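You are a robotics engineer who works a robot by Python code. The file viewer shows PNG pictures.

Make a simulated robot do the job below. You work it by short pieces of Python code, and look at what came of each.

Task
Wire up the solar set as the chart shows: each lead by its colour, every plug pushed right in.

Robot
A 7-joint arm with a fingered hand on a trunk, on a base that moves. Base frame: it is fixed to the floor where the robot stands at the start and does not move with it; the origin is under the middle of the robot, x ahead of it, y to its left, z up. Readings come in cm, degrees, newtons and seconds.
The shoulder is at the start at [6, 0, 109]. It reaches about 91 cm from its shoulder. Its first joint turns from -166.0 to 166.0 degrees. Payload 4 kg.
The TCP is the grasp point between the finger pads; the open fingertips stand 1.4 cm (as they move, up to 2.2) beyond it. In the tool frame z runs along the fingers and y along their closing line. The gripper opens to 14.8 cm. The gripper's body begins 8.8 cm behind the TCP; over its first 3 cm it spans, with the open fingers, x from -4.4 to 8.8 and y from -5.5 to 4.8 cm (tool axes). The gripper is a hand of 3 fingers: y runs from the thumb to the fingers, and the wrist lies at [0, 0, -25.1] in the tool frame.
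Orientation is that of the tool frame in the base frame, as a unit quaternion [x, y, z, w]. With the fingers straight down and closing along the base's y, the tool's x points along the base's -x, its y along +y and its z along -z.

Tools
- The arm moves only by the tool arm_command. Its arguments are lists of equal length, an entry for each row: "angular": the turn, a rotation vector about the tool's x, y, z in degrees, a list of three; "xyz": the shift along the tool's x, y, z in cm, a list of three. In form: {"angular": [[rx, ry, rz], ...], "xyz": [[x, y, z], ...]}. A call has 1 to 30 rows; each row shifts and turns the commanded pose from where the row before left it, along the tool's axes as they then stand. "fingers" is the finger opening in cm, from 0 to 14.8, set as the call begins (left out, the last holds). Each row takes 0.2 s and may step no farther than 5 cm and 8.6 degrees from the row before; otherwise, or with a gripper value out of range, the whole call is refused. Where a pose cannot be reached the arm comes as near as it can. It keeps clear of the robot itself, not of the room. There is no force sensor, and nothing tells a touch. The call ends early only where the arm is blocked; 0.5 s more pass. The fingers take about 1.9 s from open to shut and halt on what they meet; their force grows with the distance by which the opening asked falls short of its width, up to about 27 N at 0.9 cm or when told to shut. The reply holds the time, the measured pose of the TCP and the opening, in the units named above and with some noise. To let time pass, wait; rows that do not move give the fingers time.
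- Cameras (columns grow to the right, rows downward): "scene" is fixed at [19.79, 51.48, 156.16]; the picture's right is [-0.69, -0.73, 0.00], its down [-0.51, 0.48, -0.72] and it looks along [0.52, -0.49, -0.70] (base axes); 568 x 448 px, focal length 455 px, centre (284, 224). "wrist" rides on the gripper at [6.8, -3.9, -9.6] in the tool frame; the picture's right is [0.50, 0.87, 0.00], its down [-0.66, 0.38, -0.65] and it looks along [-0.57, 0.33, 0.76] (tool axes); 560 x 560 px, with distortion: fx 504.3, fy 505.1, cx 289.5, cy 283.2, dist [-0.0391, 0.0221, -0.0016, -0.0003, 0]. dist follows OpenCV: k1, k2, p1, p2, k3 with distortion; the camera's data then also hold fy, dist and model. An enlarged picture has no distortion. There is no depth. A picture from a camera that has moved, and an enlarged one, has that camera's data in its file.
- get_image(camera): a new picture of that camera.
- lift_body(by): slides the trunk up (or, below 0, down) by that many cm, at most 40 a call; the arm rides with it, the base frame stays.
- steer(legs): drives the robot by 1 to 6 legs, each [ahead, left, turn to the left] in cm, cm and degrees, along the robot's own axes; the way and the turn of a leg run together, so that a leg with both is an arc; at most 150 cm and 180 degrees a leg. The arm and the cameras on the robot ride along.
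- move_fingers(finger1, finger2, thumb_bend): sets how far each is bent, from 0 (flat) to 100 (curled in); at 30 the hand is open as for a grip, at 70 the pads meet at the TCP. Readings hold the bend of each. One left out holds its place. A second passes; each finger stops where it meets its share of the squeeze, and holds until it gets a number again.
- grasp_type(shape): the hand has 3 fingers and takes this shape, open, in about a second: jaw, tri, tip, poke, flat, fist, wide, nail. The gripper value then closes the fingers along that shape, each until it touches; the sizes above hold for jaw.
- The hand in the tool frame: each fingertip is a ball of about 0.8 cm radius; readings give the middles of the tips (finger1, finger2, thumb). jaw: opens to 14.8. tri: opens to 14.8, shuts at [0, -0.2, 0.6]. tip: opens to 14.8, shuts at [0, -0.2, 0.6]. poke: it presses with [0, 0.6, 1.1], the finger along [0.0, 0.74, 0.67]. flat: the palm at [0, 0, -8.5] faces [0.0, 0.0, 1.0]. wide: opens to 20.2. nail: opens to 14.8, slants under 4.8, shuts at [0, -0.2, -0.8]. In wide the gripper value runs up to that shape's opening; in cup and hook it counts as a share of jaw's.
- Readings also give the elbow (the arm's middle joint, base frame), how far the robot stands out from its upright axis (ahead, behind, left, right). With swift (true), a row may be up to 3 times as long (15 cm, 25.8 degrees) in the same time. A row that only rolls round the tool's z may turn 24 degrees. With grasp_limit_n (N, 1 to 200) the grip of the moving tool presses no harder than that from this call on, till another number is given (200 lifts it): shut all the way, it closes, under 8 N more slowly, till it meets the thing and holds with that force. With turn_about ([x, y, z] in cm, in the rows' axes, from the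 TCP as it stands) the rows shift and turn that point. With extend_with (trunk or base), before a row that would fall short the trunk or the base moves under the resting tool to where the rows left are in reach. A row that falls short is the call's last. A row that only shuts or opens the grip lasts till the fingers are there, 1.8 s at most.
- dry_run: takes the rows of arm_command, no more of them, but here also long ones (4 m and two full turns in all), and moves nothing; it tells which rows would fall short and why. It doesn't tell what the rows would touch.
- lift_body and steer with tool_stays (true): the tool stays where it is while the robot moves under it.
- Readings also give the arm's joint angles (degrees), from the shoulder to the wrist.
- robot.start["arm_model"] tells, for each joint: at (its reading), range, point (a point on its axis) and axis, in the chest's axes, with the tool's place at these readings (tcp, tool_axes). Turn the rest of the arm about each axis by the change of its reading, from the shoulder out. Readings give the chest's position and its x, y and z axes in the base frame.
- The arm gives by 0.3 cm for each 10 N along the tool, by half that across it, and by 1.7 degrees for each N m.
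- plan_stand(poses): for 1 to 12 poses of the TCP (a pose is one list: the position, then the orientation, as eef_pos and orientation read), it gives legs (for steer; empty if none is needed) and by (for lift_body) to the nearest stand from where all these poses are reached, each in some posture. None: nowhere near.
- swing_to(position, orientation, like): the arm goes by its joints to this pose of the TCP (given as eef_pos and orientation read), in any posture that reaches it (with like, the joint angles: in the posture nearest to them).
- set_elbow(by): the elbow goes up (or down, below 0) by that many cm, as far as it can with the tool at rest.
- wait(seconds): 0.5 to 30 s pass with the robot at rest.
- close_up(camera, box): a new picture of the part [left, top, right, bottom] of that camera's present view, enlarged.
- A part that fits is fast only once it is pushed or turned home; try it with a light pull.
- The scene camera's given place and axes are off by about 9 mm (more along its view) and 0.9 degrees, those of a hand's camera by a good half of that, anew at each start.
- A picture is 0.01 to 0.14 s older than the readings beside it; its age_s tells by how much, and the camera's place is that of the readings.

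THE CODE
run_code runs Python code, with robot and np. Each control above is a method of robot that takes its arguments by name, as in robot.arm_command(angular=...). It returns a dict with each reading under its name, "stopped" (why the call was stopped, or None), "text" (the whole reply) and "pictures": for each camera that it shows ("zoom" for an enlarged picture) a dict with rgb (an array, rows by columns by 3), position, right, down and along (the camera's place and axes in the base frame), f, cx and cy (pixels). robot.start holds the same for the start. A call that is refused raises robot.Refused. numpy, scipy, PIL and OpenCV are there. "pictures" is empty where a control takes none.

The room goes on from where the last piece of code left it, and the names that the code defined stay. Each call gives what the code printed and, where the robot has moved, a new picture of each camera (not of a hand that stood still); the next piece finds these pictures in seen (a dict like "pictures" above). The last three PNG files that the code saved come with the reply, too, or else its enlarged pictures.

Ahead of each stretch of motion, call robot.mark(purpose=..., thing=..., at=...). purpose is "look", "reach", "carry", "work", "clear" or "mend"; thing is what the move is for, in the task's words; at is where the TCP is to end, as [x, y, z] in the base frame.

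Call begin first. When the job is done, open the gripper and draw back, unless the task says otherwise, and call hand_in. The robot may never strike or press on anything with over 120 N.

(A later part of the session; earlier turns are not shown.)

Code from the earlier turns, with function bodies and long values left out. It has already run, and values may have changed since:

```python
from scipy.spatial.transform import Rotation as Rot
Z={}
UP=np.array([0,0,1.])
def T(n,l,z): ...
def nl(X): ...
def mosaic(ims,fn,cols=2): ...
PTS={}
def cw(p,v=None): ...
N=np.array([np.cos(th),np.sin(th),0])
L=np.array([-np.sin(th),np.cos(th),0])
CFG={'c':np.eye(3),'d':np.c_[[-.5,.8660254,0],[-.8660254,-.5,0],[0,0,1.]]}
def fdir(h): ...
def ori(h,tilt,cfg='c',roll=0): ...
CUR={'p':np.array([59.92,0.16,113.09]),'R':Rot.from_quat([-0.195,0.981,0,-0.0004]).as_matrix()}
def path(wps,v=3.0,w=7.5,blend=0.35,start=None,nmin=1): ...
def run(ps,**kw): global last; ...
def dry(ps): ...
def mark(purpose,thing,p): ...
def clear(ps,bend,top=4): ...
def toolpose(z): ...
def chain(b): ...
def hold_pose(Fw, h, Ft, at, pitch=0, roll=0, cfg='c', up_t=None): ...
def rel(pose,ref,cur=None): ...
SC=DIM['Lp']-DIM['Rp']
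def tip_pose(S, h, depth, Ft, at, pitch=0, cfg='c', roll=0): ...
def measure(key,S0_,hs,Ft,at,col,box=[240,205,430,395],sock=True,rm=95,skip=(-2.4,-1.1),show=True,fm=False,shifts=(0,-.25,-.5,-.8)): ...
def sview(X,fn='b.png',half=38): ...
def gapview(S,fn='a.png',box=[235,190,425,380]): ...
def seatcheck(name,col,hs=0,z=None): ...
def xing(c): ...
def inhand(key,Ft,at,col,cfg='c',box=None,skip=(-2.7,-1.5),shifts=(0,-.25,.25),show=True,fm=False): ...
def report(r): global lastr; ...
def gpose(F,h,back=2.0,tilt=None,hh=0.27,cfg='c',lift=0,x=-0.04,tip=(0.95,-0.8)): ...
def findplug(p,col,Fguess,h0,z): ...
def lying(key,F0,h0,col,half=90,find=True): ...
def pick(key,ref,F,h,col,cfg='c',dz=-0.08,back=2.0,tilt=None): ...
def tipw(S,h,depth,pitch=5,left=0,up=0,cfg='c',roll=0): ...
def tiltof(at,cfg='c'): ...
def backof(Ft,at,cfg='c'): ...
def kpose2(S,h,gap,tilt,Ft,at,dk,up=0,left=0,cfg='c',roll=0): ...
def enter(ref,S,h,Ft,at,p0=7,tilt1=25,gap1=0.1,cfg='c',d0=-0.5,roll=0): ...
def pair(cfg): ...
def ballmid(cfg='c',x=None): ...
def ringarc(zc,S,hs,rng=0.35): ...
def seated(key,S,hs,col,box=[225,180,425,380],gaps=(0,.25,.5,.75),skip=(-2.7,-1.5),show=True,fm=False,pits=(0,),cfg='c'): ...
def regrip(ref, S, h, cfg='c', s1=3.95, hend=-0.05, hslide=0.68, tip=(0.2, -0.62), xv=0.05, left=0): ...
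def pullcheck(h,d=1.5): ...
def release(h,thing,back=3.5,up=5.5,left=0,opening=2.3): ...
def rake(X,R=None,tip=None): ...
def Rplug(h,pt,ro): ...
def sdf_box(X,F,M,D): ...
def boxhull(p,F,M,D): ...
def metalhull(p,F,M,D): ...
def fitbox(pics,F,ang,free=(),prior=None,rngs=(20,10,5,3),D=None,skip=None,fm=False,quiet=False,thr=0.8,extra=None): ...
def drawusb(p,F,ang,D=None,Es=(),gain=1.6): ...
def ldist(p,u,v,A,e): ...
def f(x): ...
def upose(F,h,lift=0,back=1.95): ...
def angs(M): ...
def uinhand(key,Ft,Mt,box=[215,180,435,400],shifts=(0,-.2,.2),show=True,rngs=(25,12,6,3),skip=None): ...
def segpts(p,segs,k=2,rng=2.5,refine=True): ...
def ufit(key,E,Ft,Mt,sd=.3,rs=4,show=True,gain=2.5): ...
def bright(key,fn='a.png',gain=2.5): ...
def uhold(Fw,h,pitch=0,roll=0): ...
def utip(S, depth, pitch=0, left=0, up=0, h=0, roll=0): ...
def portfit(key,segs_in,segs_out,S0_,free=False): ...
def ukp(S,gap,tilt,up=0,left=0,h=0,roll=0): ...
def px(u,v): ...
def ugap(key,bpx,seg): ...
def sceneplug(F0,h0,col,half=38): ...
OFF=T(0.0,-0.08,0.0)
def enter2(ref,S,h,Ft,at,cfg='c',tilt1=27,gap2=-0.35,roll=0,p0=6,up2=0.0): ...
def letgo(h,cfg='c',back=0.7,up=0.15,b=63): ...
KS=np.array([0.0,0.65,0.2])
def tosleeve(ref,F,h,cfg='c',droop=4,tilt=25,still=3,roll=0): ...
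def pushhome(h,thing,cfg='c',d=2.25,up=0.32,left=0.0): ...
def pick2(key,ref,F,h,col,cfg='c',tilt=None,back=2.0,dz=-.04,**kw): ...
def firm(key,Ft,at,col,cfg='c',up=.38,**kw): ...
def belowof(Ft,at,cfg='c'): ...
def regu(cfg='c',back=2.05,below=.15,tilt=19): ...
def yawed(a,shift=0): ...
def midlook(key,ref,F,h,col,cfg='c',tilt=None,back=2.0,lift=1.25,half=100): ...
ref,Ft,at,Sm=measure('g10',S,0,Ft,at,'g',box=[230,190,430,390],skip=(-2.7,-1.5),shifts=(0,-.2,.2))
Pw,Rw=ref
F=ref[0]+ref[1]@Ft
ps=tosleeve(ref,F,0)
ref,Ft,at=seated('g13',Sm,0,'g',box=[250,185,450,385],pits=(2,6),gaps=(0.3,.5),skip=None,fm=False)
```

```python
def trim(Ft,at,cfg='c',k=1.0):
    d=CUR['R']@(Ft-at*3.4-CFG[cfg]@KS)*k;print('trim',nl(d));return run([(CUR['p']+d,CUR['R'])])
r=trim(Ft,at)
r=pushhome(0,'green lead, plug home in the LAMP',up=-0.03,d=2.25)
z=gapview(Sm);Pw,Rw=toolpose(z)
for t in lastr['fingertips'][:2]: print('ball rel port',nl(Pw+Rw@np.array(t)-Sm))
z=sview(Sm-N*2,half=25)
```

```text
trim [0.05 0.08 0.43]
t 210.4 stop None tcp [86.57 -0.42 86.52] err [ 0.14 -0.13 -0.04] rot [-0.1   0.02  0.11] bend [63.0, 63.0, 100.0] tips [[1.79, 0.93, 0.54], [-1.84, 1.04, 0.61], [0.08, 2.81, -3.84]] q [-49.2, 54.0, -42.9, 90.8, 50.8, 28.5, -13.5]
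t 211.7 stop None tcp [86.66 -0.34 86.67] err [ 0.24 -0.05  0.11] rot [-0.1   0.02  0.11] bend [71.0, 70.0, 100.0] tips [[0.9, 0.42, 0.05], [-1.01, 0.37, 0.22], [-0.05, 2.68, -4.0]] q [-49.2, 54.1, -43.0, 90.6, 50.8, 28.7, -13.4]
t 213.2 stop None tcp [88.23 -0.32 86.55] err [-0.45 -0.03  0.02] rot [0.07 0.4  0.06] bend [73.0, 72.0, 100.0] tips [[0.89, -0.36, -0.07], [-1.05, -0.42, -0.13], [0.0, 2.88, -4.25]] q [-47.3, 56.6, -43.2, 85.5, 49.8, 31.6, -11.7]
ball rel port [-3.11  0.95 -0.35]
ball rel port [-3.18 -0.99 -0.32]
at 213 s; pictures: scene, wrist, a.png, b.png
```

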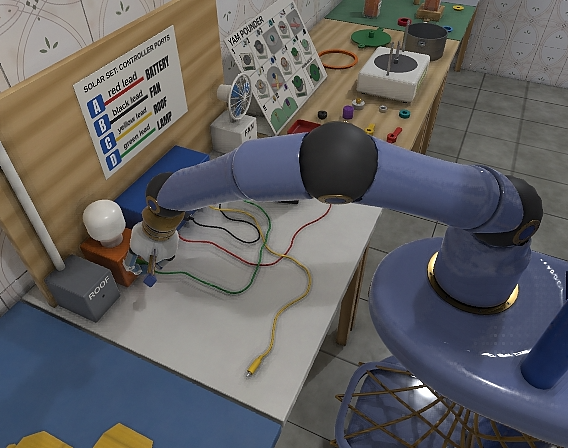

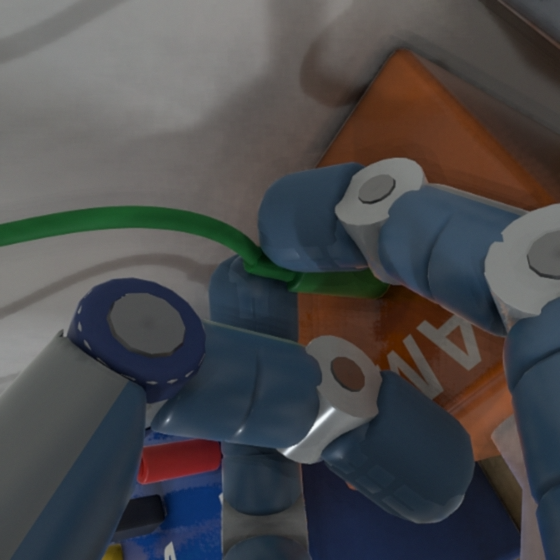

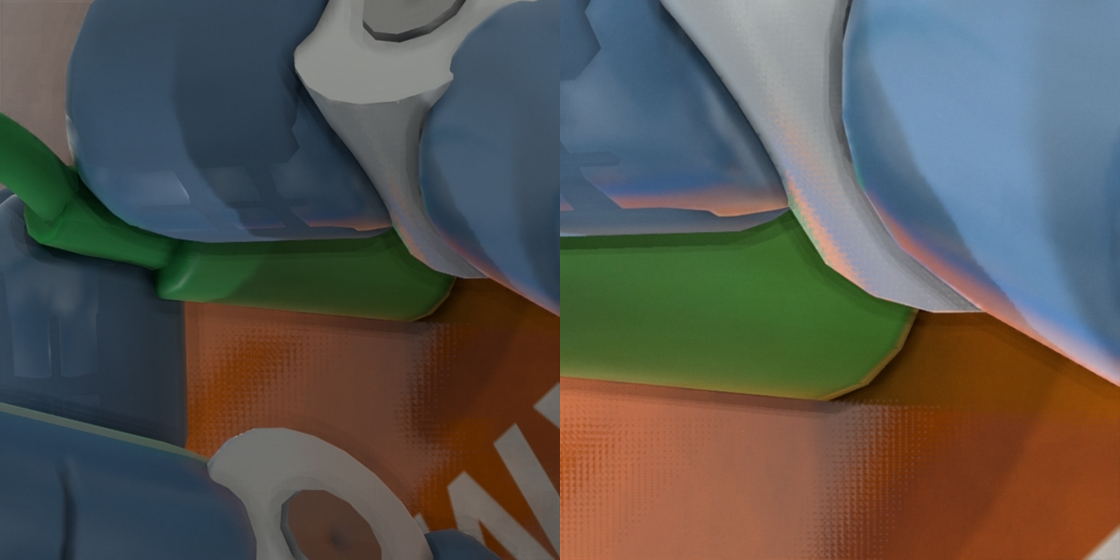

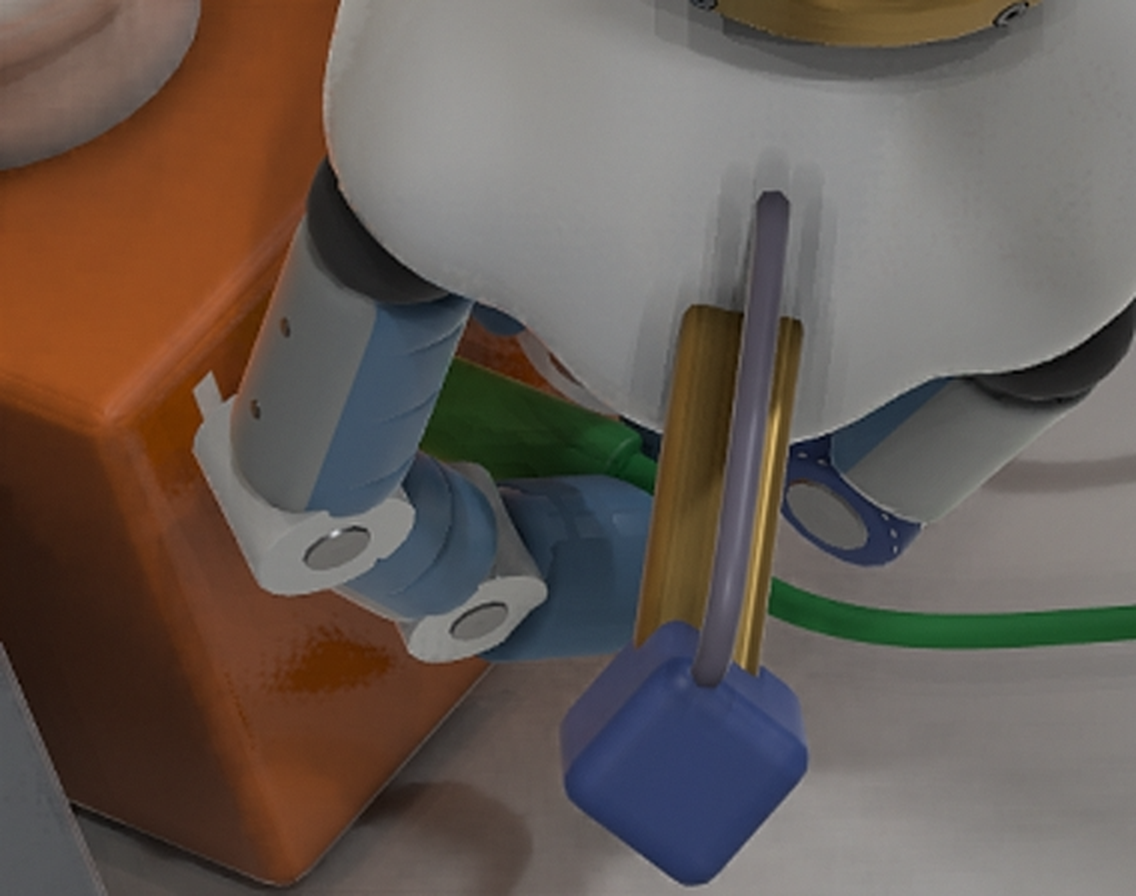

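```python
mark('work','green lead, light pull on the lamp plug',CUR['p']-N*1.95)
r=pullcheck(0,1.95)
z=gapview(Sm,box=[255,190,455,390]);Pw,Rw=toolpose(z)
for t in lastr['fingertips'][:2]: print('ball rel port',nl(Pw+Rw@np.array(t)-Sm))
Fy,hy,im=sceneplug(T(58.8,9.8,82.68),86,'y');mosaic([im],'b.png',1)
```

```text
t 214.3 stop None tcp [86.94 -0.39 86.61] err [ 0.22 -0.1   0.08] rot [0.08 0.14 0.16] bend [70.0, 70.0, 100.0] tips [[0.94, 0.61, 0.19], [-1.06, 0.63, 0.22], [-0.01, 2.79, -4.11]] q [-49.4, 54.8, -43.9, 89.8, 51.9, 29.5, -13.9]
ball rel port [-3.41  0.97 -0.1 ]
ball rel port [-3.38 -1.03 -0.12]
F [58.94  9.95 82.68] h,pitch [84.51  1.09] {} n [116] med 0.64 sd [0.01 0.01 0.01 0.3  0.19]
at 214 s; pictures: scene, wrist, a.png, b.png
```

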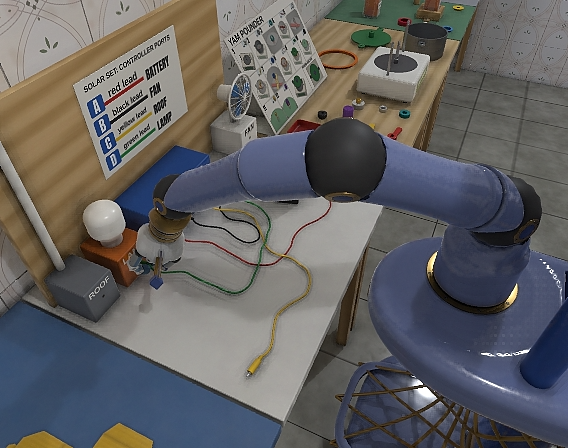

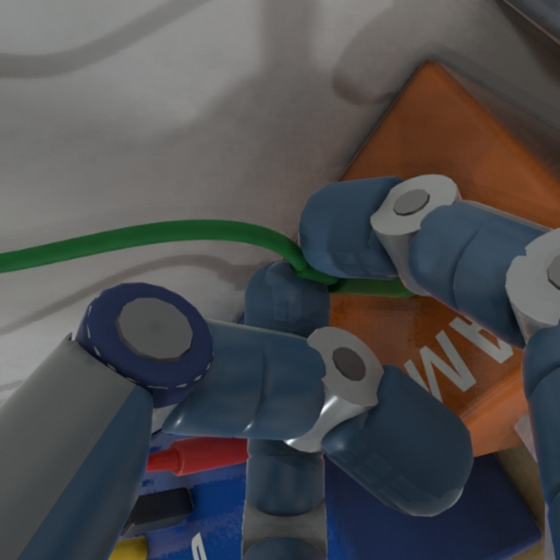

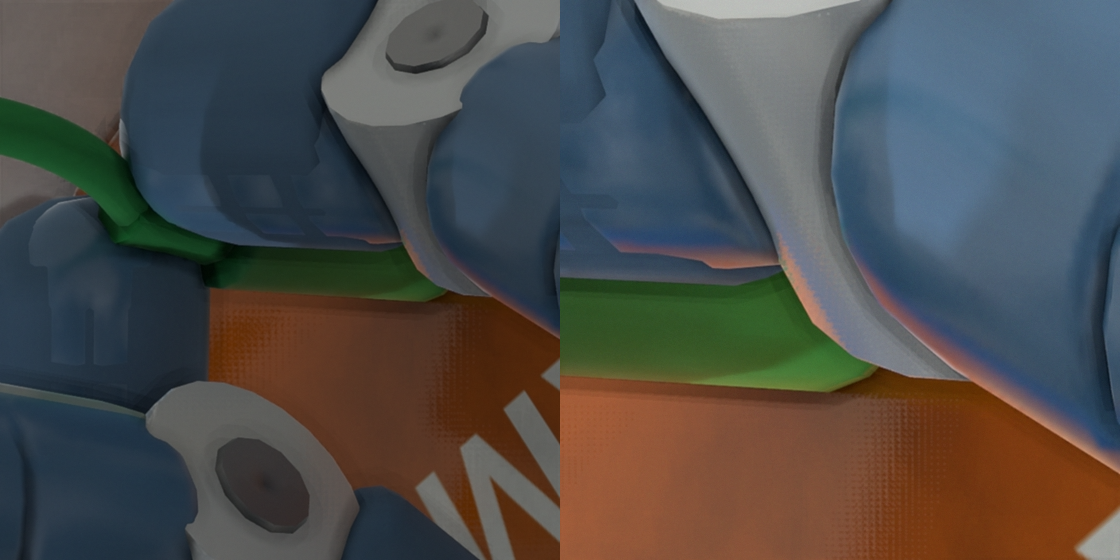

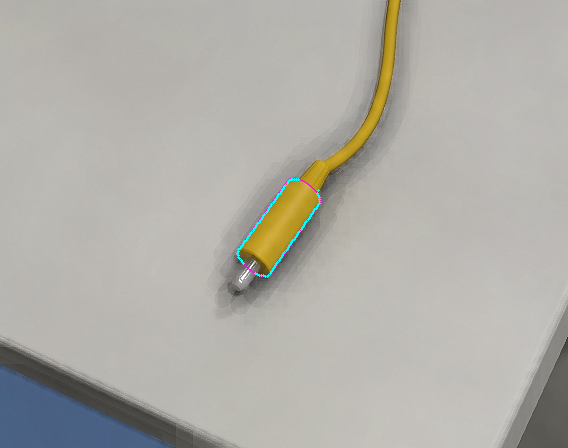

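```python
p0,R0=CUR['p'],CUR['R'];TILT=21
hov=gpose(Fy-OFF,hy,lift=3.4)
pe=p0-N*3.5+UP*5.0+L*1.0
ps2=path([(T(70,4,90.5),ori(50,22)),(hov[0]+UP*1.5,hov[1]),hov],v=3.8,w=8,start=(pe,R0))
clear(ps2,['n','n','n'])
r=release(0,'green lead, lamp plug',back=3.5,up=5.0,left=1.0)
mark('reach','yellow lead, free plug',gpose(Fy,hy)[0])
r=run(ps2)
r=robot.move_fingers(thumb_bend=100);report(r)
ref,F,h=lying('y1',Fy,hy,'y')
mosaic([seatcheck('lamp','g'),seatcheck('A','r')],'b.png',2)
print('grasp cmd',nl(rel(gpose(F,h),ref)[0]))
```

```text
[('table', (2.2, 'th')), ('lamp', (6.77, 'f2')), ('roof', (7.18, 'f1')), ('bulb', (7.19, 'f2'))]
t 215.9 stop None tcp [83.34  0.43 91.52] err [ 0.11 -0.28 -0.01] rot [ 0.09 -0.02 -0.01] bend [69.0, 69.0, 57.0] tips [[1.7, 0.98, -0.74], [-1.73, 1.0, -0.82], [0.0, -1.98, -0.78]] q [-57.1, 47.1, -48.9, 97.0, 47.2, 31.2, -10.2]
t 219.0 stop None tcp [58.76  7.19 85.3 ] err [ 0.1  -0.26  0.04] rot [ 0.03 -0.12  0.05] bend [69.0, 69.0, 57.0] tips [[1.7, 0.98, -0.74], [-1.73, 1.0, -0.82], [0.0, -1.98, -0.78]] q [-28.8, 27.7, 1.8, 129.5, 58.7, 18.3, -108.7]
t 220.3 stop None tcp [58.73  7.22 85.29] err [ 0.07 -0.23  0.03] rot [ 0.03 -0.12  0.05] bend [69.0, 69.0, 92.0] tips [[1.7, 0.98, -0.74], [-1.73, 1.0, -0.82], [-0.01, 1.11, -2.24]] q [-28.8, 27.7, 1.8, 129.5, 58.8, 18.3, -108.6]
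F [58.99  9.96 82.69] h,pitch [84.48  1.11] {} n [257] med 0.15 sd [0.   0.   0.   0.09 0.15]
lamp gap 0.03 pitch -1.5
A gap 0.06 pitch -2.7
grasp cmd [58.66  7.39 81.86]
at 220 s; pictures: scene, wrist, a.png, b.png
```

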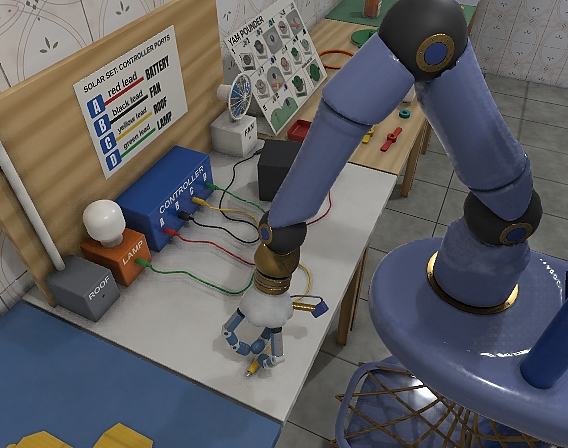

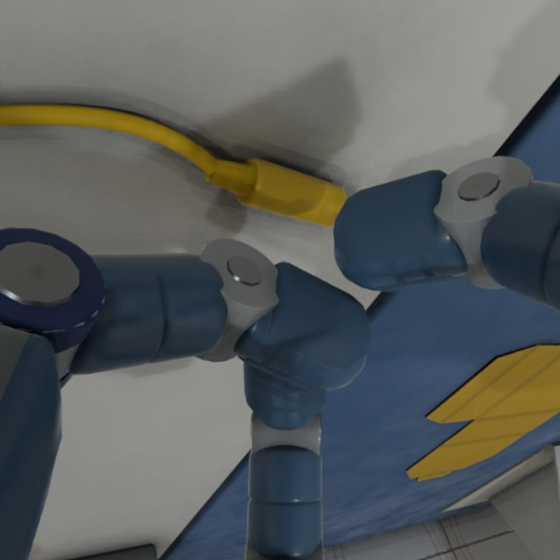

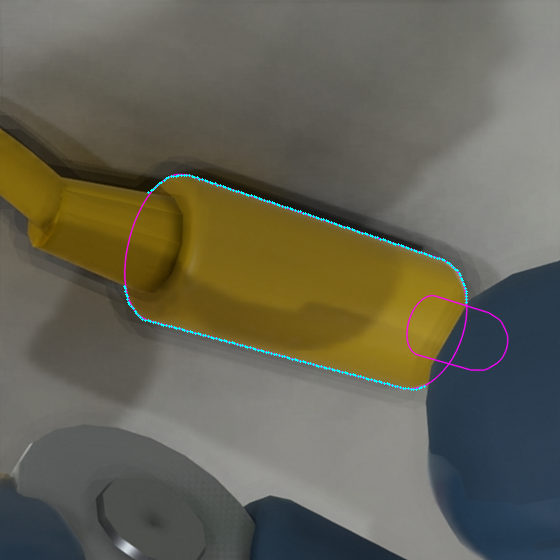

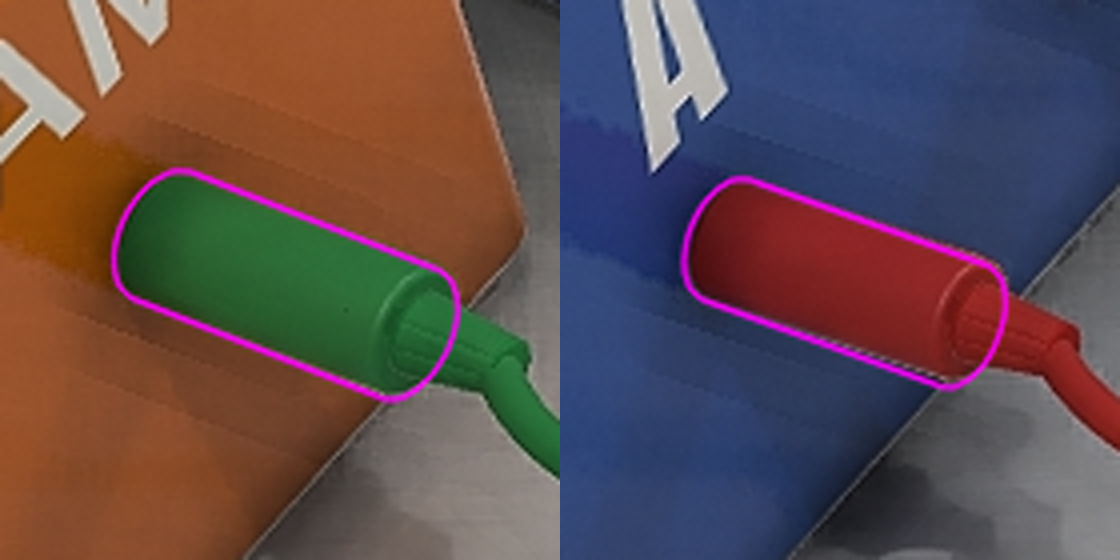

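```python
def pick3(key,ref,F,h,col,cfg='c',tilt=None,back=1.9,dz=-.02,**kw):
    g=gpose(F+UP*dz,h,cfg=cfg,tilt=tilt,back=back);Ft=g[1].T@(F-g[0]);at=g[1].T@fdir(h)
    r=run(path([rel(gpose(F,h,lift=1.3,cfg=cfg,tilt=tilt,back=back),ref),rel(g,ref)],v=0.9,w=4),grasp_limit_n=8)
    assert r['bend'][2 if cfg=='c' else 0]>=97
    r=robot.move_fingers(**pair(cfg));report(r)
    return inhand(key,Ft-at*.05,at,col,cfg=cfg,**kw)
ref,Ft,at=pick3('y2',ref,F,h,'y')
```

```text
t 222.0 stop None tcp [58.59  7.47 81.86] err [-0.08 -0.02  0.02] rot [ 0.41 -0.01  0.09] bend [69.0, 69.0, 100.0] tips [[1.7, 0.98, -0.74], [-1.73, 1.0, -0.82], [-0.03, 2.64, -4.22]] q [-22.4, 33.9, 8.9, 128.9, 69.0, 13.1, -121.1]
t 223.0 stop None tcp [58.6   7.46 81.88] err [-0.06 -0.03  0.04] rot [ 0.41 -0.01  0.09] bend [72.0, 73.0, 100.0] tips [[1.29, 0.62, -0.95], [-1.18, 0.63, -1.08], [0.05, 2.65, -4.17]] q [-22.4, 33.9, 8.9, 129.0, 68.9, 13.1, -121.1]
inliers 109 of 123 F [58.8   9.72 82.68] h 86.1 pitch 1.4 in hand [-0.02  2.42  0.13] [0.03 0.94 0.34] tilt 19.8 below 0.47 back 2.07
at 223 s; pictures: scene, wrist, a.png
```

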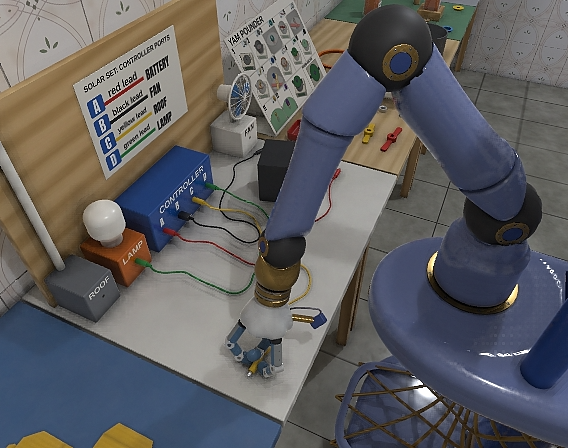

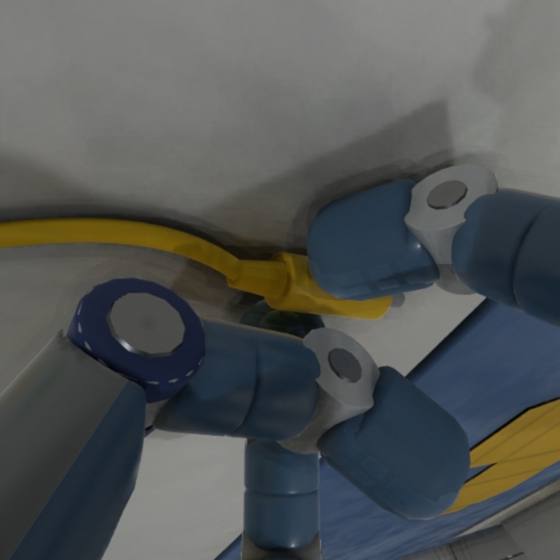

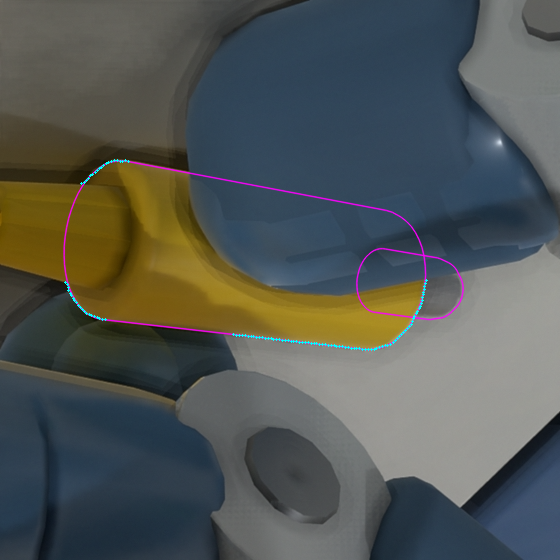

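```python
ref,Ft,at=firm('y3',Ft,at,'y',up=0.08,box=[215,185,435,405],show=False)
if belowof(Ft,at)<0.5:
    S=PTS['roof'];mark('carry','yellow lead, free plug to the ROOF',S-N*4)
    p0,R0=CUR['p'],CUR['R'];B0=ballmid()
    r=run([(p0+UP*d,R0) for d in(0.3,0.9,1.7,2.5)])
    ref,Ft,at=inhand('y4',Ft+ballmid()-B0,at,'y',box=[215,180,435,400])
    g1=tipw(S,0,-0.8,4)
    wps=[(CUR['p']+UP*1.5+N*2,CUR['R']),hold_pose(T(69,10.5,88),55,Ft,at,4),hold_pose(T(81,10,87.5),12,Ft,at,4),tipw(S,0,-3,4,up=.2),g1]
    ps=path(wps,v=3.0,w=7.5);dry(ps+[tipw(S,0,1.5,12)]);clear(ps,['n','n',100],5)
```

```text
t 223.7 stop None tcp [58.59  7.36 82.01] err [-0.08 -0.13  0.09] rot [ 0.41 -0.01  0.09] bend [72.0, 73.0, 100.0] tips [[1.29, 0.62, -0.95], [-1.18, 0.63, -1.08], [0.08, 2.8, -4.01]] q [-22.5, 33.8, 8.7, 129.0, 68.7, 13.2, -120.8]
t 224.9 stop None tcp [58.66  7.42 82.22] err [-0.01 -0.07  0.3 ] rot [ 0.41 -0.01  0.09] bend [72.0, 72.0, 100.0] tips [[1.15, 0.47, -0.62], [-1.26, 0.38, -0.6], [-0.05, 2.85, -3.96]] q [-22.9, 33.3, 8.2, 129.0, 68.2, 13.7, -120.1]
inliers 114 of 121 F [58.9   9.75 82.68] h 86.2 pitch 2.6 in hand [-0.02  2.37  0.42] [0.03 0.95 0.32] tilt 18.6 below 0.36 back 2.17
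t 226.4 stop None tcp [58.81  7.5  84.5 ] err [0.14 0.01 0.08] rot [ 0.41 -0.01  0.09] bend [72.0, 73.0, 100.0] tips [[1.16, 0.31, -0.6], [-1.01, 0.35, -0.76], [0.03, 2.85, -4.16]] q [-27.5, 29.3, 3.2, 129.2, 61.9, 17.5, -112.2]
inliers 115 of 120 F [58.57  9.77 85.07] h 95.1 pitch 8.7 in hand [0.34 2.29 0.27] [0.18 0.96 0.21] tilt 12.4 below 0.50 back 2.13
18 rows every row is in reach
fingertips at the last pose, as now bent (base frame): [[79.7, 42.5, 86.5], [80.1, 40.3, 86.6], [80.7, 41.3, 90.7]]
[('roof', (1.13, 'f1')), ('table', (2.77, 'f2')), ('lamp', (2.89, 'f2')), ('bulb', (4.04, 'f2')), ('board', (9.94, 'f1'))]
at 226 s; pictures: scene, wrist, a.png
```

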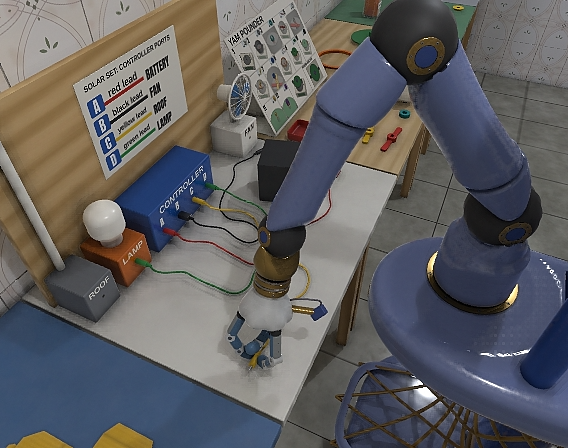

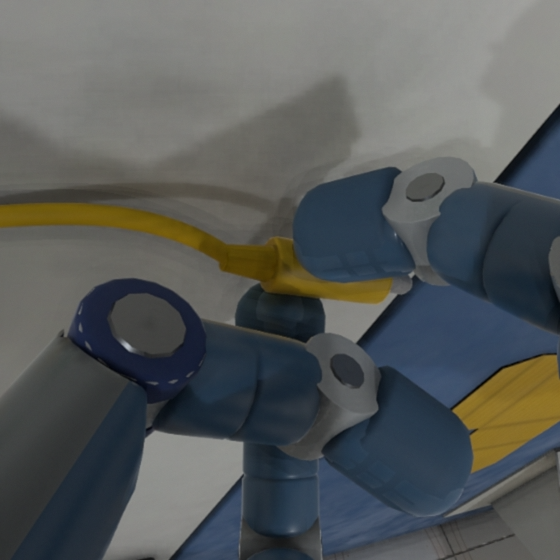

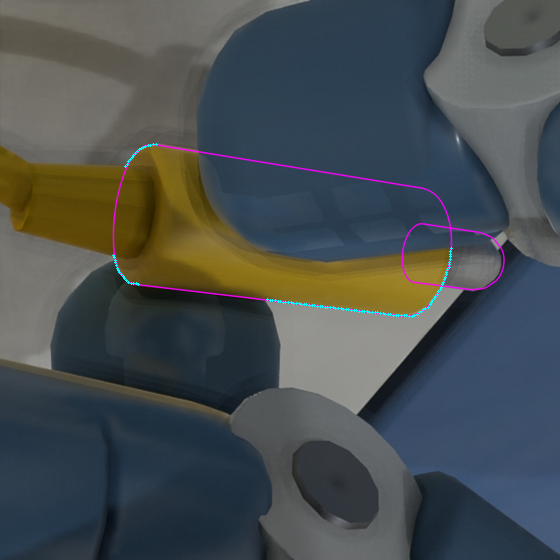

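```python
g1=tipw(S,0,-0.8,6)
wps=[(CUR['p']+UP*1.5+N*2,CUR['R']),hold_pose(T(69,10.5,88),60,Ft,at,6),hold_pose(T(81,10,87.5),12,Ft,at,6),tipw(S,0,-3,6,up=.2),g1]
ps=path(wps,v=3.0,w=7.5)
mark('carry','yellow lead, free plug to the ROOF',g1[0])
r=run(ps)
ref,Ft,at,Sm=measure('y5',S,0,Ft,at,'y',box=[230,180,435,385],skip=(-2.7,-1.5),shifts=(0,-.2,.2));print('below',belowof(Ft,at),backof(Ft,at))
```

```text
t 230.1 stop None tcp [86.86  9.79 86.16] err [-0.05 -0.03  0.07] rot [-0.09 -0.23 -0.13] bend [72.0, 73.0, 100.0] tips [[1.16, 0.31, -0.6], [-1.01, 0.35, -0.76], [0.03, 2.85, -4.16]] q [-54.9, 67.8, -52.6, 65.9, 47.0, 50.9, 18.4]
inliers 110 of 118 F [89.22  9.82 86.63] h 1.0 pitch 6.8
in tool [0.4  2.28 0.24] [0.2  0.96 0.2 ]
ring 0.3202 0.0044 socket [91.02  9.57 86.59]
tip depth -0.90 left 0.26 up 0.12 | front gap 1.80
below 0.49637797692305513 2.119570854090457
at 230 s; pictures: scene, wrist, a.png
```

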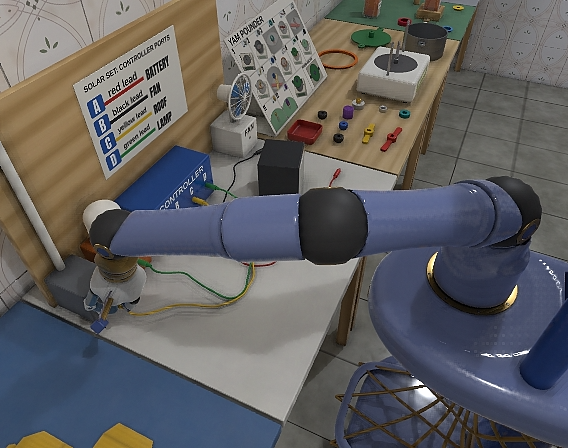

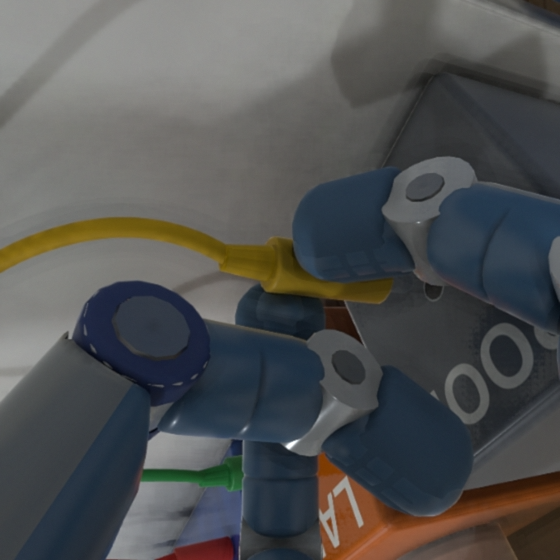

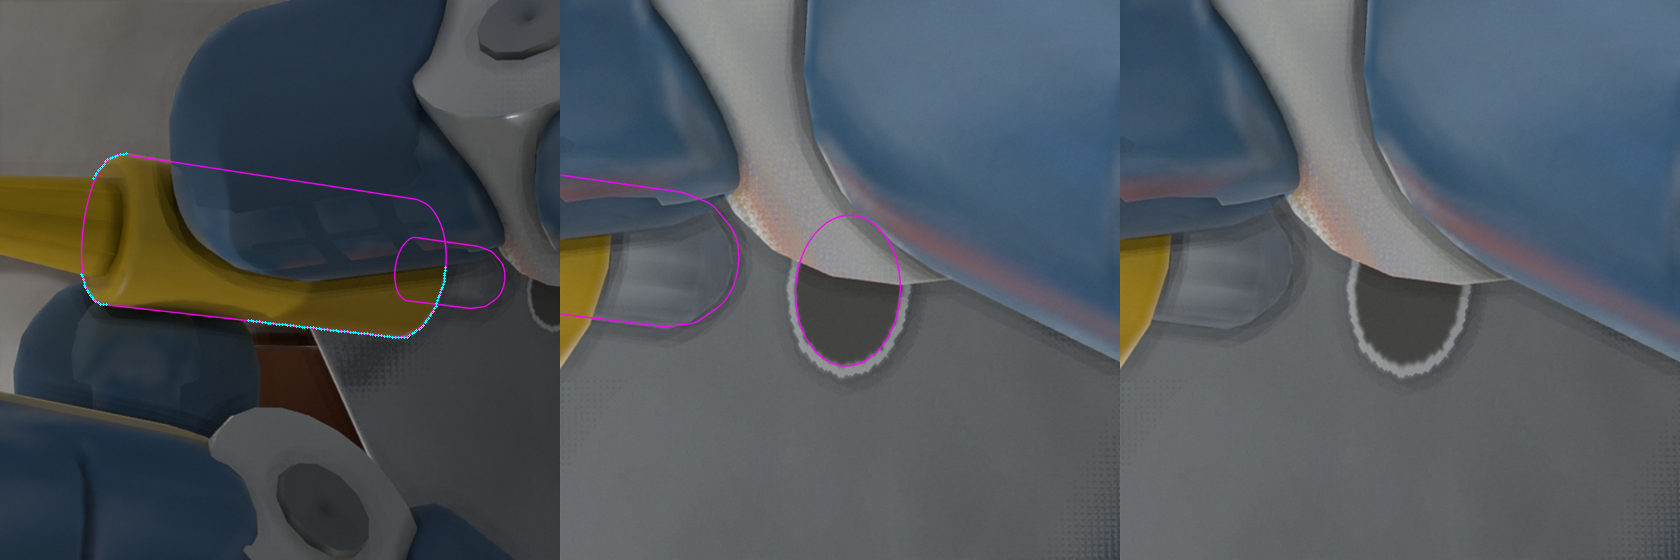

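```python
q=cw(Z['y5c']);dr=Sm-q['position'];Sp=q['position']+dr*((S-q['position'])@N)/(dr@N);Sm=(Sm+Sp)/2;print(nl(Sm))
def enter3(ref,S,h,Ft,at,cfg='c',p0=6,tilt1=27,gap2=-0.45,yaw1=0,roll=0,show=True):
    dk=backof(Ft,at,cfg);t0=tiltof(at,cfg)+p0;u0=-(dk+SC)*np.sin(np.radians(p0));f=fdir(h)
    ps=[tip_pose(S,h,d,Ft,at,p0,cfg,roll) for d in(-0.5,-0.25,0.0,0.25,0.5)]
    n=max(3,int(abs(tilt1-t0)/2.5));seq=[(0.4-0.1*i/n,t0+(tilt1-t0)*i/n,u0*max(0,1-1.5*i/n),yaw1*i/n) for i in range(1,n+1)]
    seq+=[(g_,tilt1,0,yaw1) for g_ in(0.1,(0.1+gap2)/2,gap2)]
    for g_,t_,u_,y_ in seq:
        P,R=kpose2(S,h,g_,t_,Ft,at,dk,up=u_,cfg=cfg,roll=roll);K=P+R@(Ft-at*dk);Q=Rot.from_rotvec(UP*np.radians(y_)).as_matrix();ps.append((K+Q@(P-K),Q@R))
    b=['n','n',100] if cfg=='c' else [100,'n','n']
    if show: clear(ps[:5],b,2);clear(ps[5:-2],b,2);clear(ps[-1:],b,2)
    return [rel(p,ref) for p in ps]
ps=enter3(ref,Sm,0,Ft,at,yaw1=8)
mark('work','yellow lead, free plug into the ROOF',ps[-1][0])
r=run(ps)
ref,Ft,at=seated('y6',Sm,0,'y',box=[205,175,415,385],pits=(-6,-2,2,6),gaps=(0.2,.45,.7))
Pw,Rw=ref
for t in lastr['fingertips'][:2]: print('ball rel port',nl(Pw+Rw@np.array(t)-Sm))
z=sview(Sm-N*2,half=25)
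```

```text
[90.95  9.62 86.64]
[('roof', (-0.25, 'f1')), ('lamp', (1.73, 'f2'))]
[('roof', (0.03, 'f1')), ('lamp', (1.49, 'f2'))]
[('roof', (-0.25, 'f1')), ('lamp', (1.0, 'f2'))]
t 232.8 stop None tcp [88.84  9.54 86.43] err [-0.27 -0.11  0.12] rot [ 0.49 -0.08 -0.29] bend [72.0, 73.0, 100.0] tips [[1.26, 0.14, -0.57], [-1.15, 0.1, -0.82], [0.03, 2.85, -4.16]] q [-54.8, 64.3, -48.4, 73.5, 49.7, 36.4, 6.2]
inl 107 of 108 h -0.6 pitch -3.2 gap 0.58 left 0.01 up 0.04 | ring gap 0.21 (arc 10) | tilt 29.9 below 0.40 back 1.78
ball rel port [-2.2   1.28  0.51]
ball rel port [-2.47 -1.13  0.57]
at 233 s; pictures: scene, wrist, a.png, b.png
```

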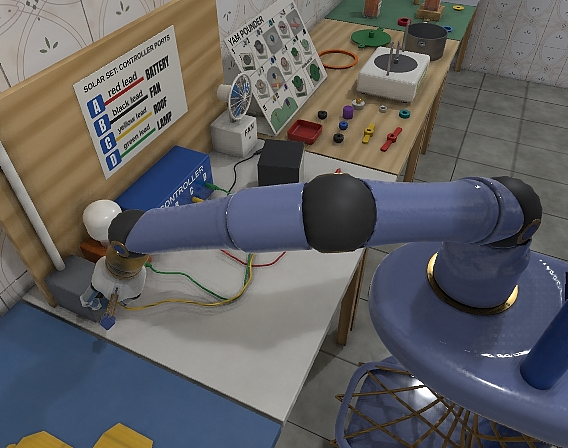

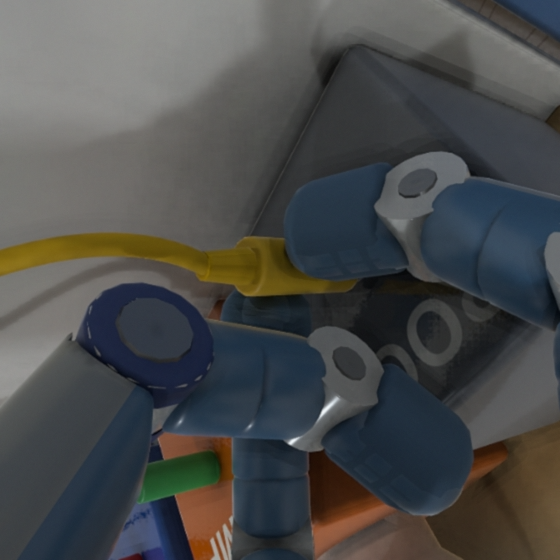

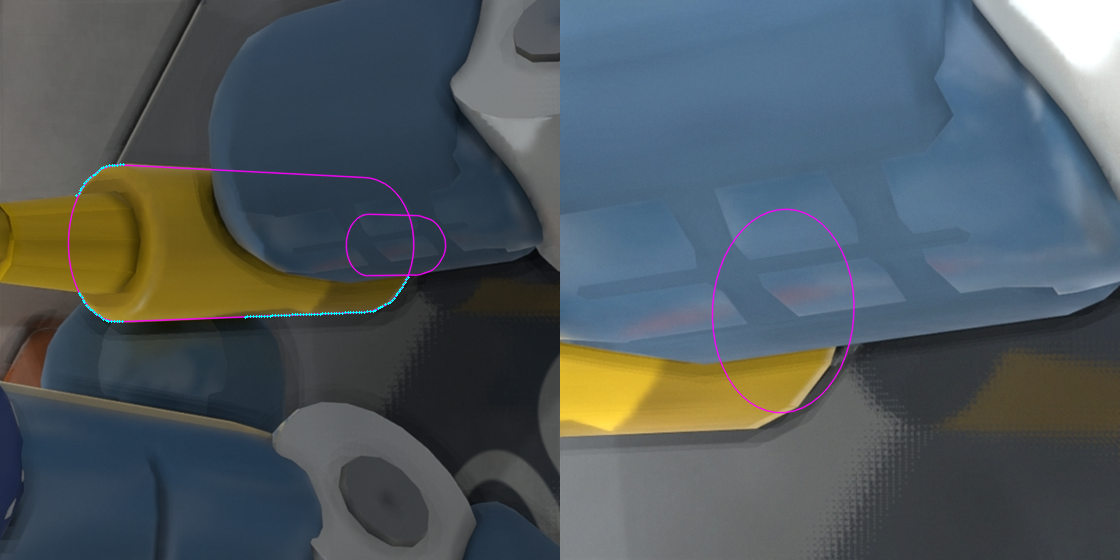

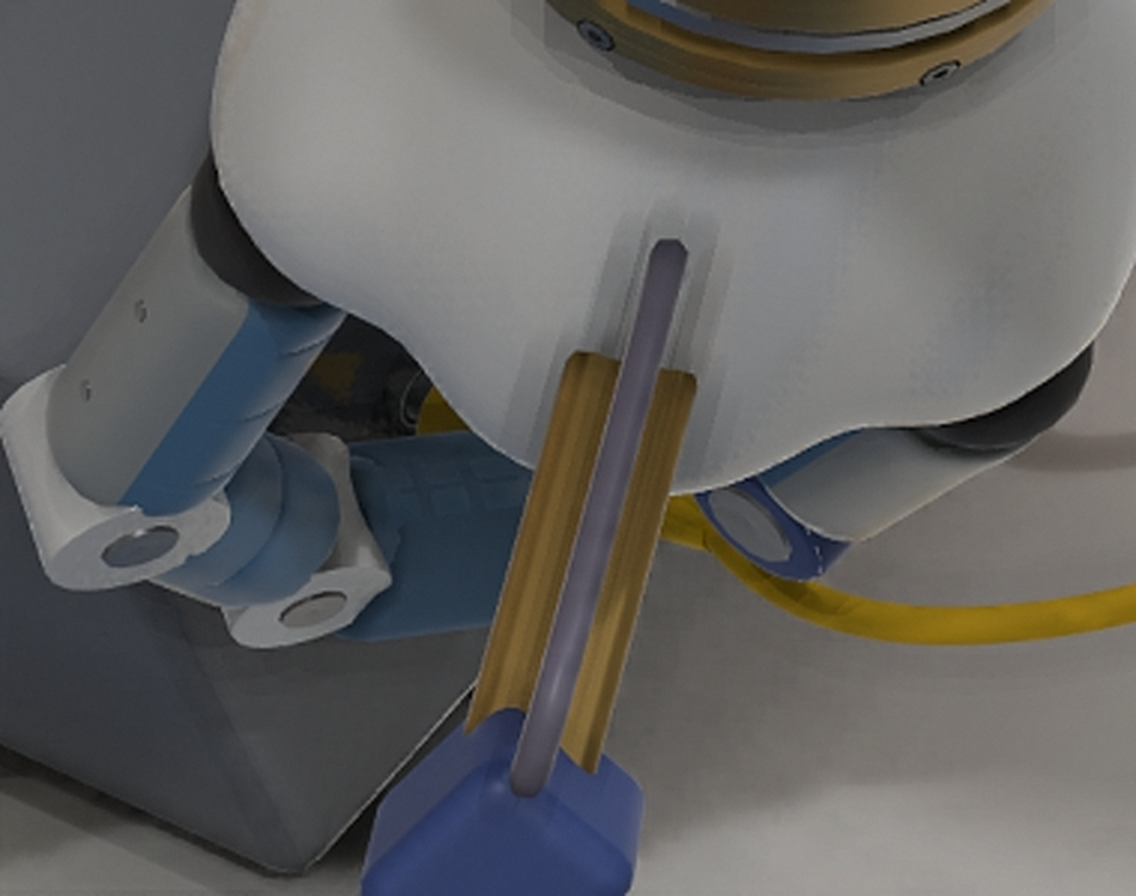

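```python
r=letgo(0,back=0.55,up=0.0)
ref,Ft,at=seated('y7',Sm,0,'y',box=[205,170,415,380],pits=(-3,2,7),gaps=(0.3,.5),skip=None,fm=False)
Pw,Rw=ref
for t in lastr['fingertips'][:2]: print('ball rel port',nl(Pw+Rw@np.array(t)-Sm))
```

```text
t 233.5 stop None tcp [88.64  9.6  86.36] err [ 0.08 -0.04  0.05] rot [ 0.39 -0.14 -0.31] bend [72.0, 73.0, 100.0] tips [[1.1, 0.34, -0.45], [-1.07, 0.42, -0.68], [0.03, 2.85, -4.16]] q [-55.4, 63.8, -48.2, 74.7, 49.7, 35.6, 5.9]
t 234.9 stop None tcp [88.5   9.51 86.35] err [-0.06 -0.14  0.04] rot [ 0.43  0.02 -0.3 ] bend [68.0, 70.0, 100.0] tips [[1.43, 0.82, 0.09], [-1.24, 0.75, -0.07], [0.03, 2.8, -3.92]] q [-55.4, 63.8, -48.2, 74.7, 49.7, 35.7, 6.0]
inl 209 of 223 h 1.8 pitch 2.6 gap 0.56 left -0.03 up -0.03 | ring gap 0.49 (arc 34) | tilt 24.2 below 0.16 back 1.11
ball rel port [-1.54  1.34  0.11]
ball rel port [-1.81 -1.32  0.06]
at 235 s; pictures: scene, wrist, a.png
```

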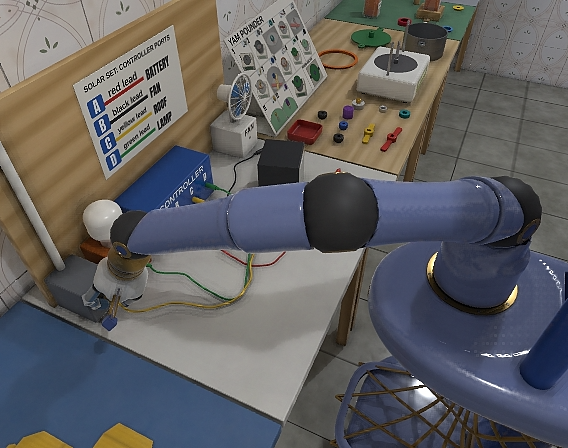

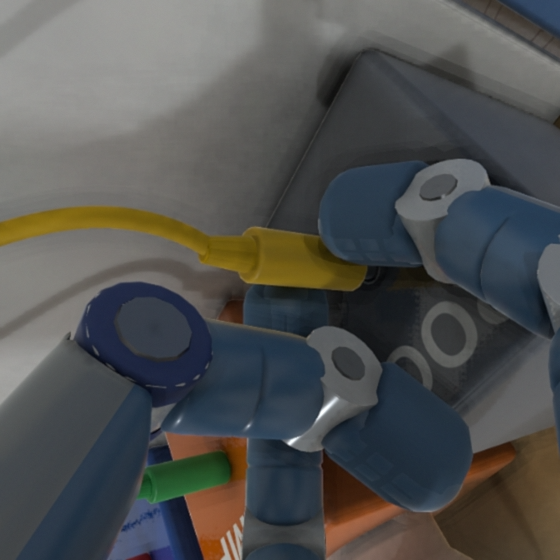

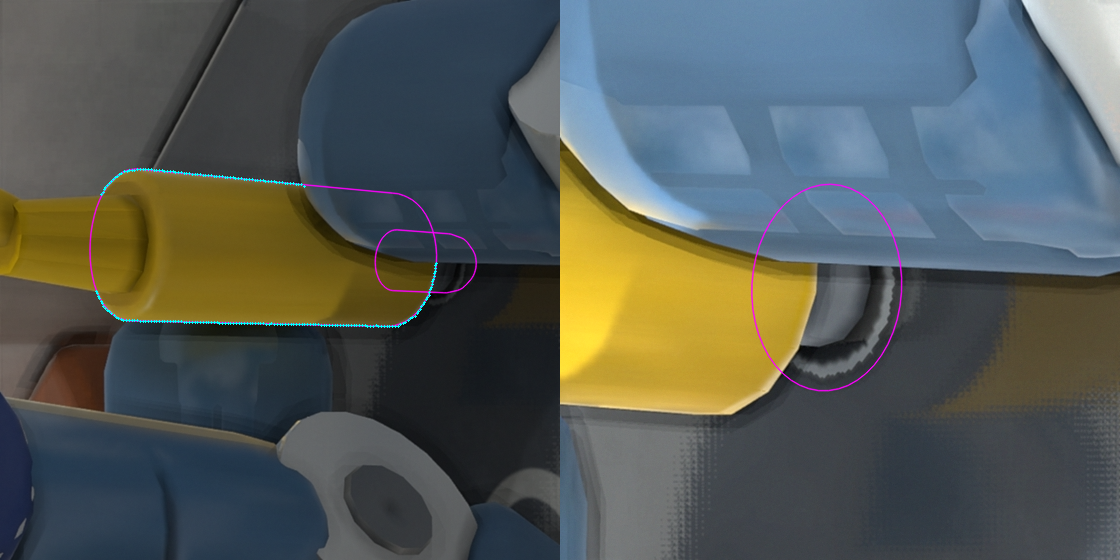

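```python
F=ref[0]+ref[1]@Ft
ps=tosleeve(ref,F,1.0,droop=4);mark('reach','yellow lead, sleeve of the roof plug',ps[-1][0]);r=run(ps)
ref,Ft,at=seated('y8',Sm,0,'y',box=[250,185,450,385],pits=(2,6),gaps=(0.3,.5),skip=None,fm=False)
print('sleeve in tool',Ft-at*3.4)
```

```text
sleeve pose [86.33  9.52 86.23] from [88.57  9.6  86.38]
t 237.0 stop None tcp [86.4   9.41 86.14] err [ 0.07 -0.15 -0.02] rot [-0.04 -0.06 -0.19] bend [63.0, 63.0, 100.0] tips [[1.76, 1.1, 0.66], [-1.82, 0.99, 0.58], [-0.04, 2.88, -3.83]] q [-57.7, 62.3, -48.2, 77.8, 46.8, 36.5, 3.1]
inl 273 of 282 h 1.1 pitch 5.7 gap 0.61 left -0.02 up -0.02 | ring gap 0.54 (arc 43) | tilt 19.2 below -0.17 back 2.80
sleeve in tool [0.01 0.53 0.26]
at 237 s; pictures: scene, wrist, a.png
```

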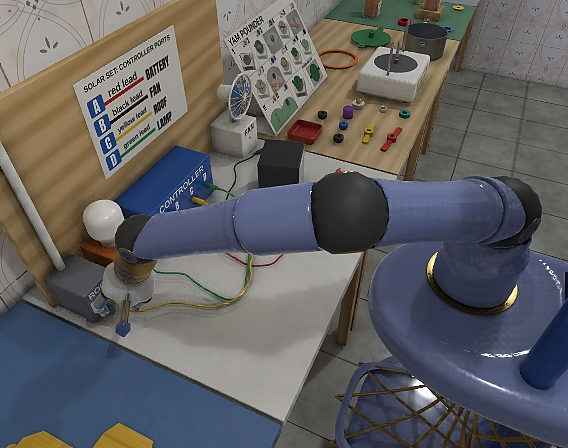

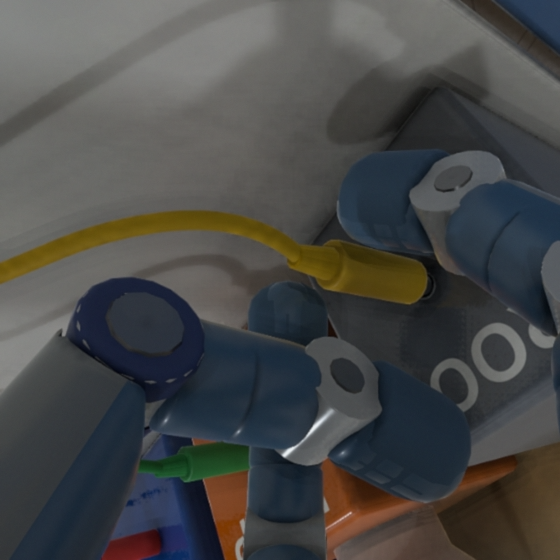

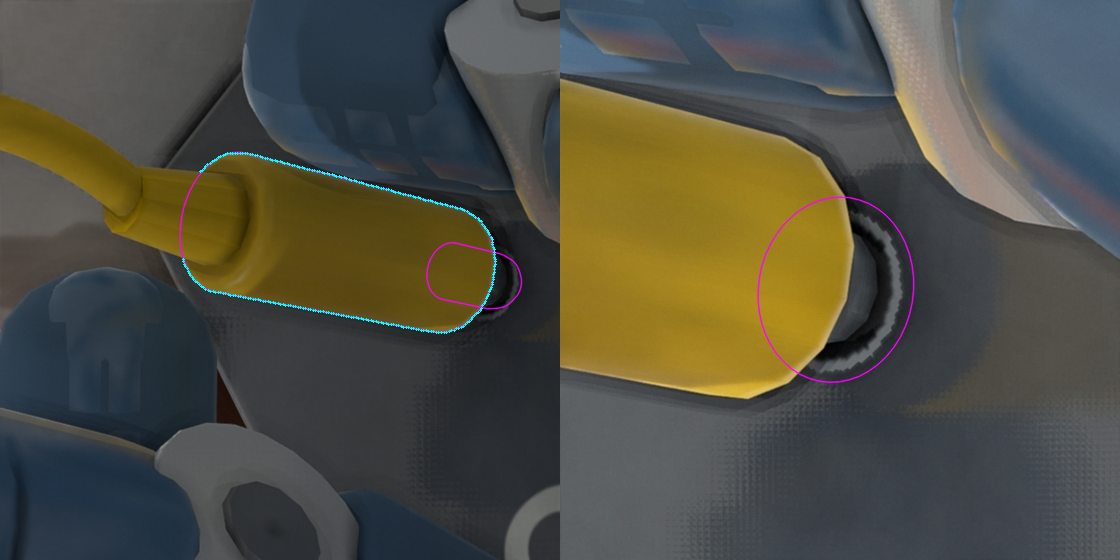

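```python
r=pushhome(0,'yellow lead, plug home in the ROOF',up=0.33,d=2.35,left=0.05)
z=gapview(Sm);Pw,Rw=toolpose(z)
for t in lastr['fingertips'][:2]: print('ball rel port',nl(Pw+Rw@np.array(t)-Sm))
z=sview(Sm-N*2,half=25)
```

```text
t 238.2 stop None tcp [86.49  9.4  86.22] err [ 0.17 -0.17  0.06] rot [-0.04 -0.06 -0.19] bend [70.0, 70.0, 100.0] tips [[1.03, 0.55, 0.16], [-0.93, 0.36, 0.17], [0.01, 2.83, -3.92]] q [-57.6, 62.4, -48.2, 77.6, 46.8, 36.5, 3.1]
t 239.7 stop None tcp [88.22  9.64 86.52] err [-0.46  0.03  0.03] rot [-0.03  0.35 -0.29] bend [73.0, 73.0, 100.0] tips [[0.87, -0.39, -0.16], [-1.09, -0.48, -0.09], [-0.01, 2.59, -4.09]] q [-55.4, 65.3, -49.9, 71.6, 48.0, 40.5, 3.8]
ball rel port [-3.25  0.93  0.04]
ball rel port [-3.27 -1.03 -0.05]
at 240 s; pictures: scene, wrist, a.png, b.png
```

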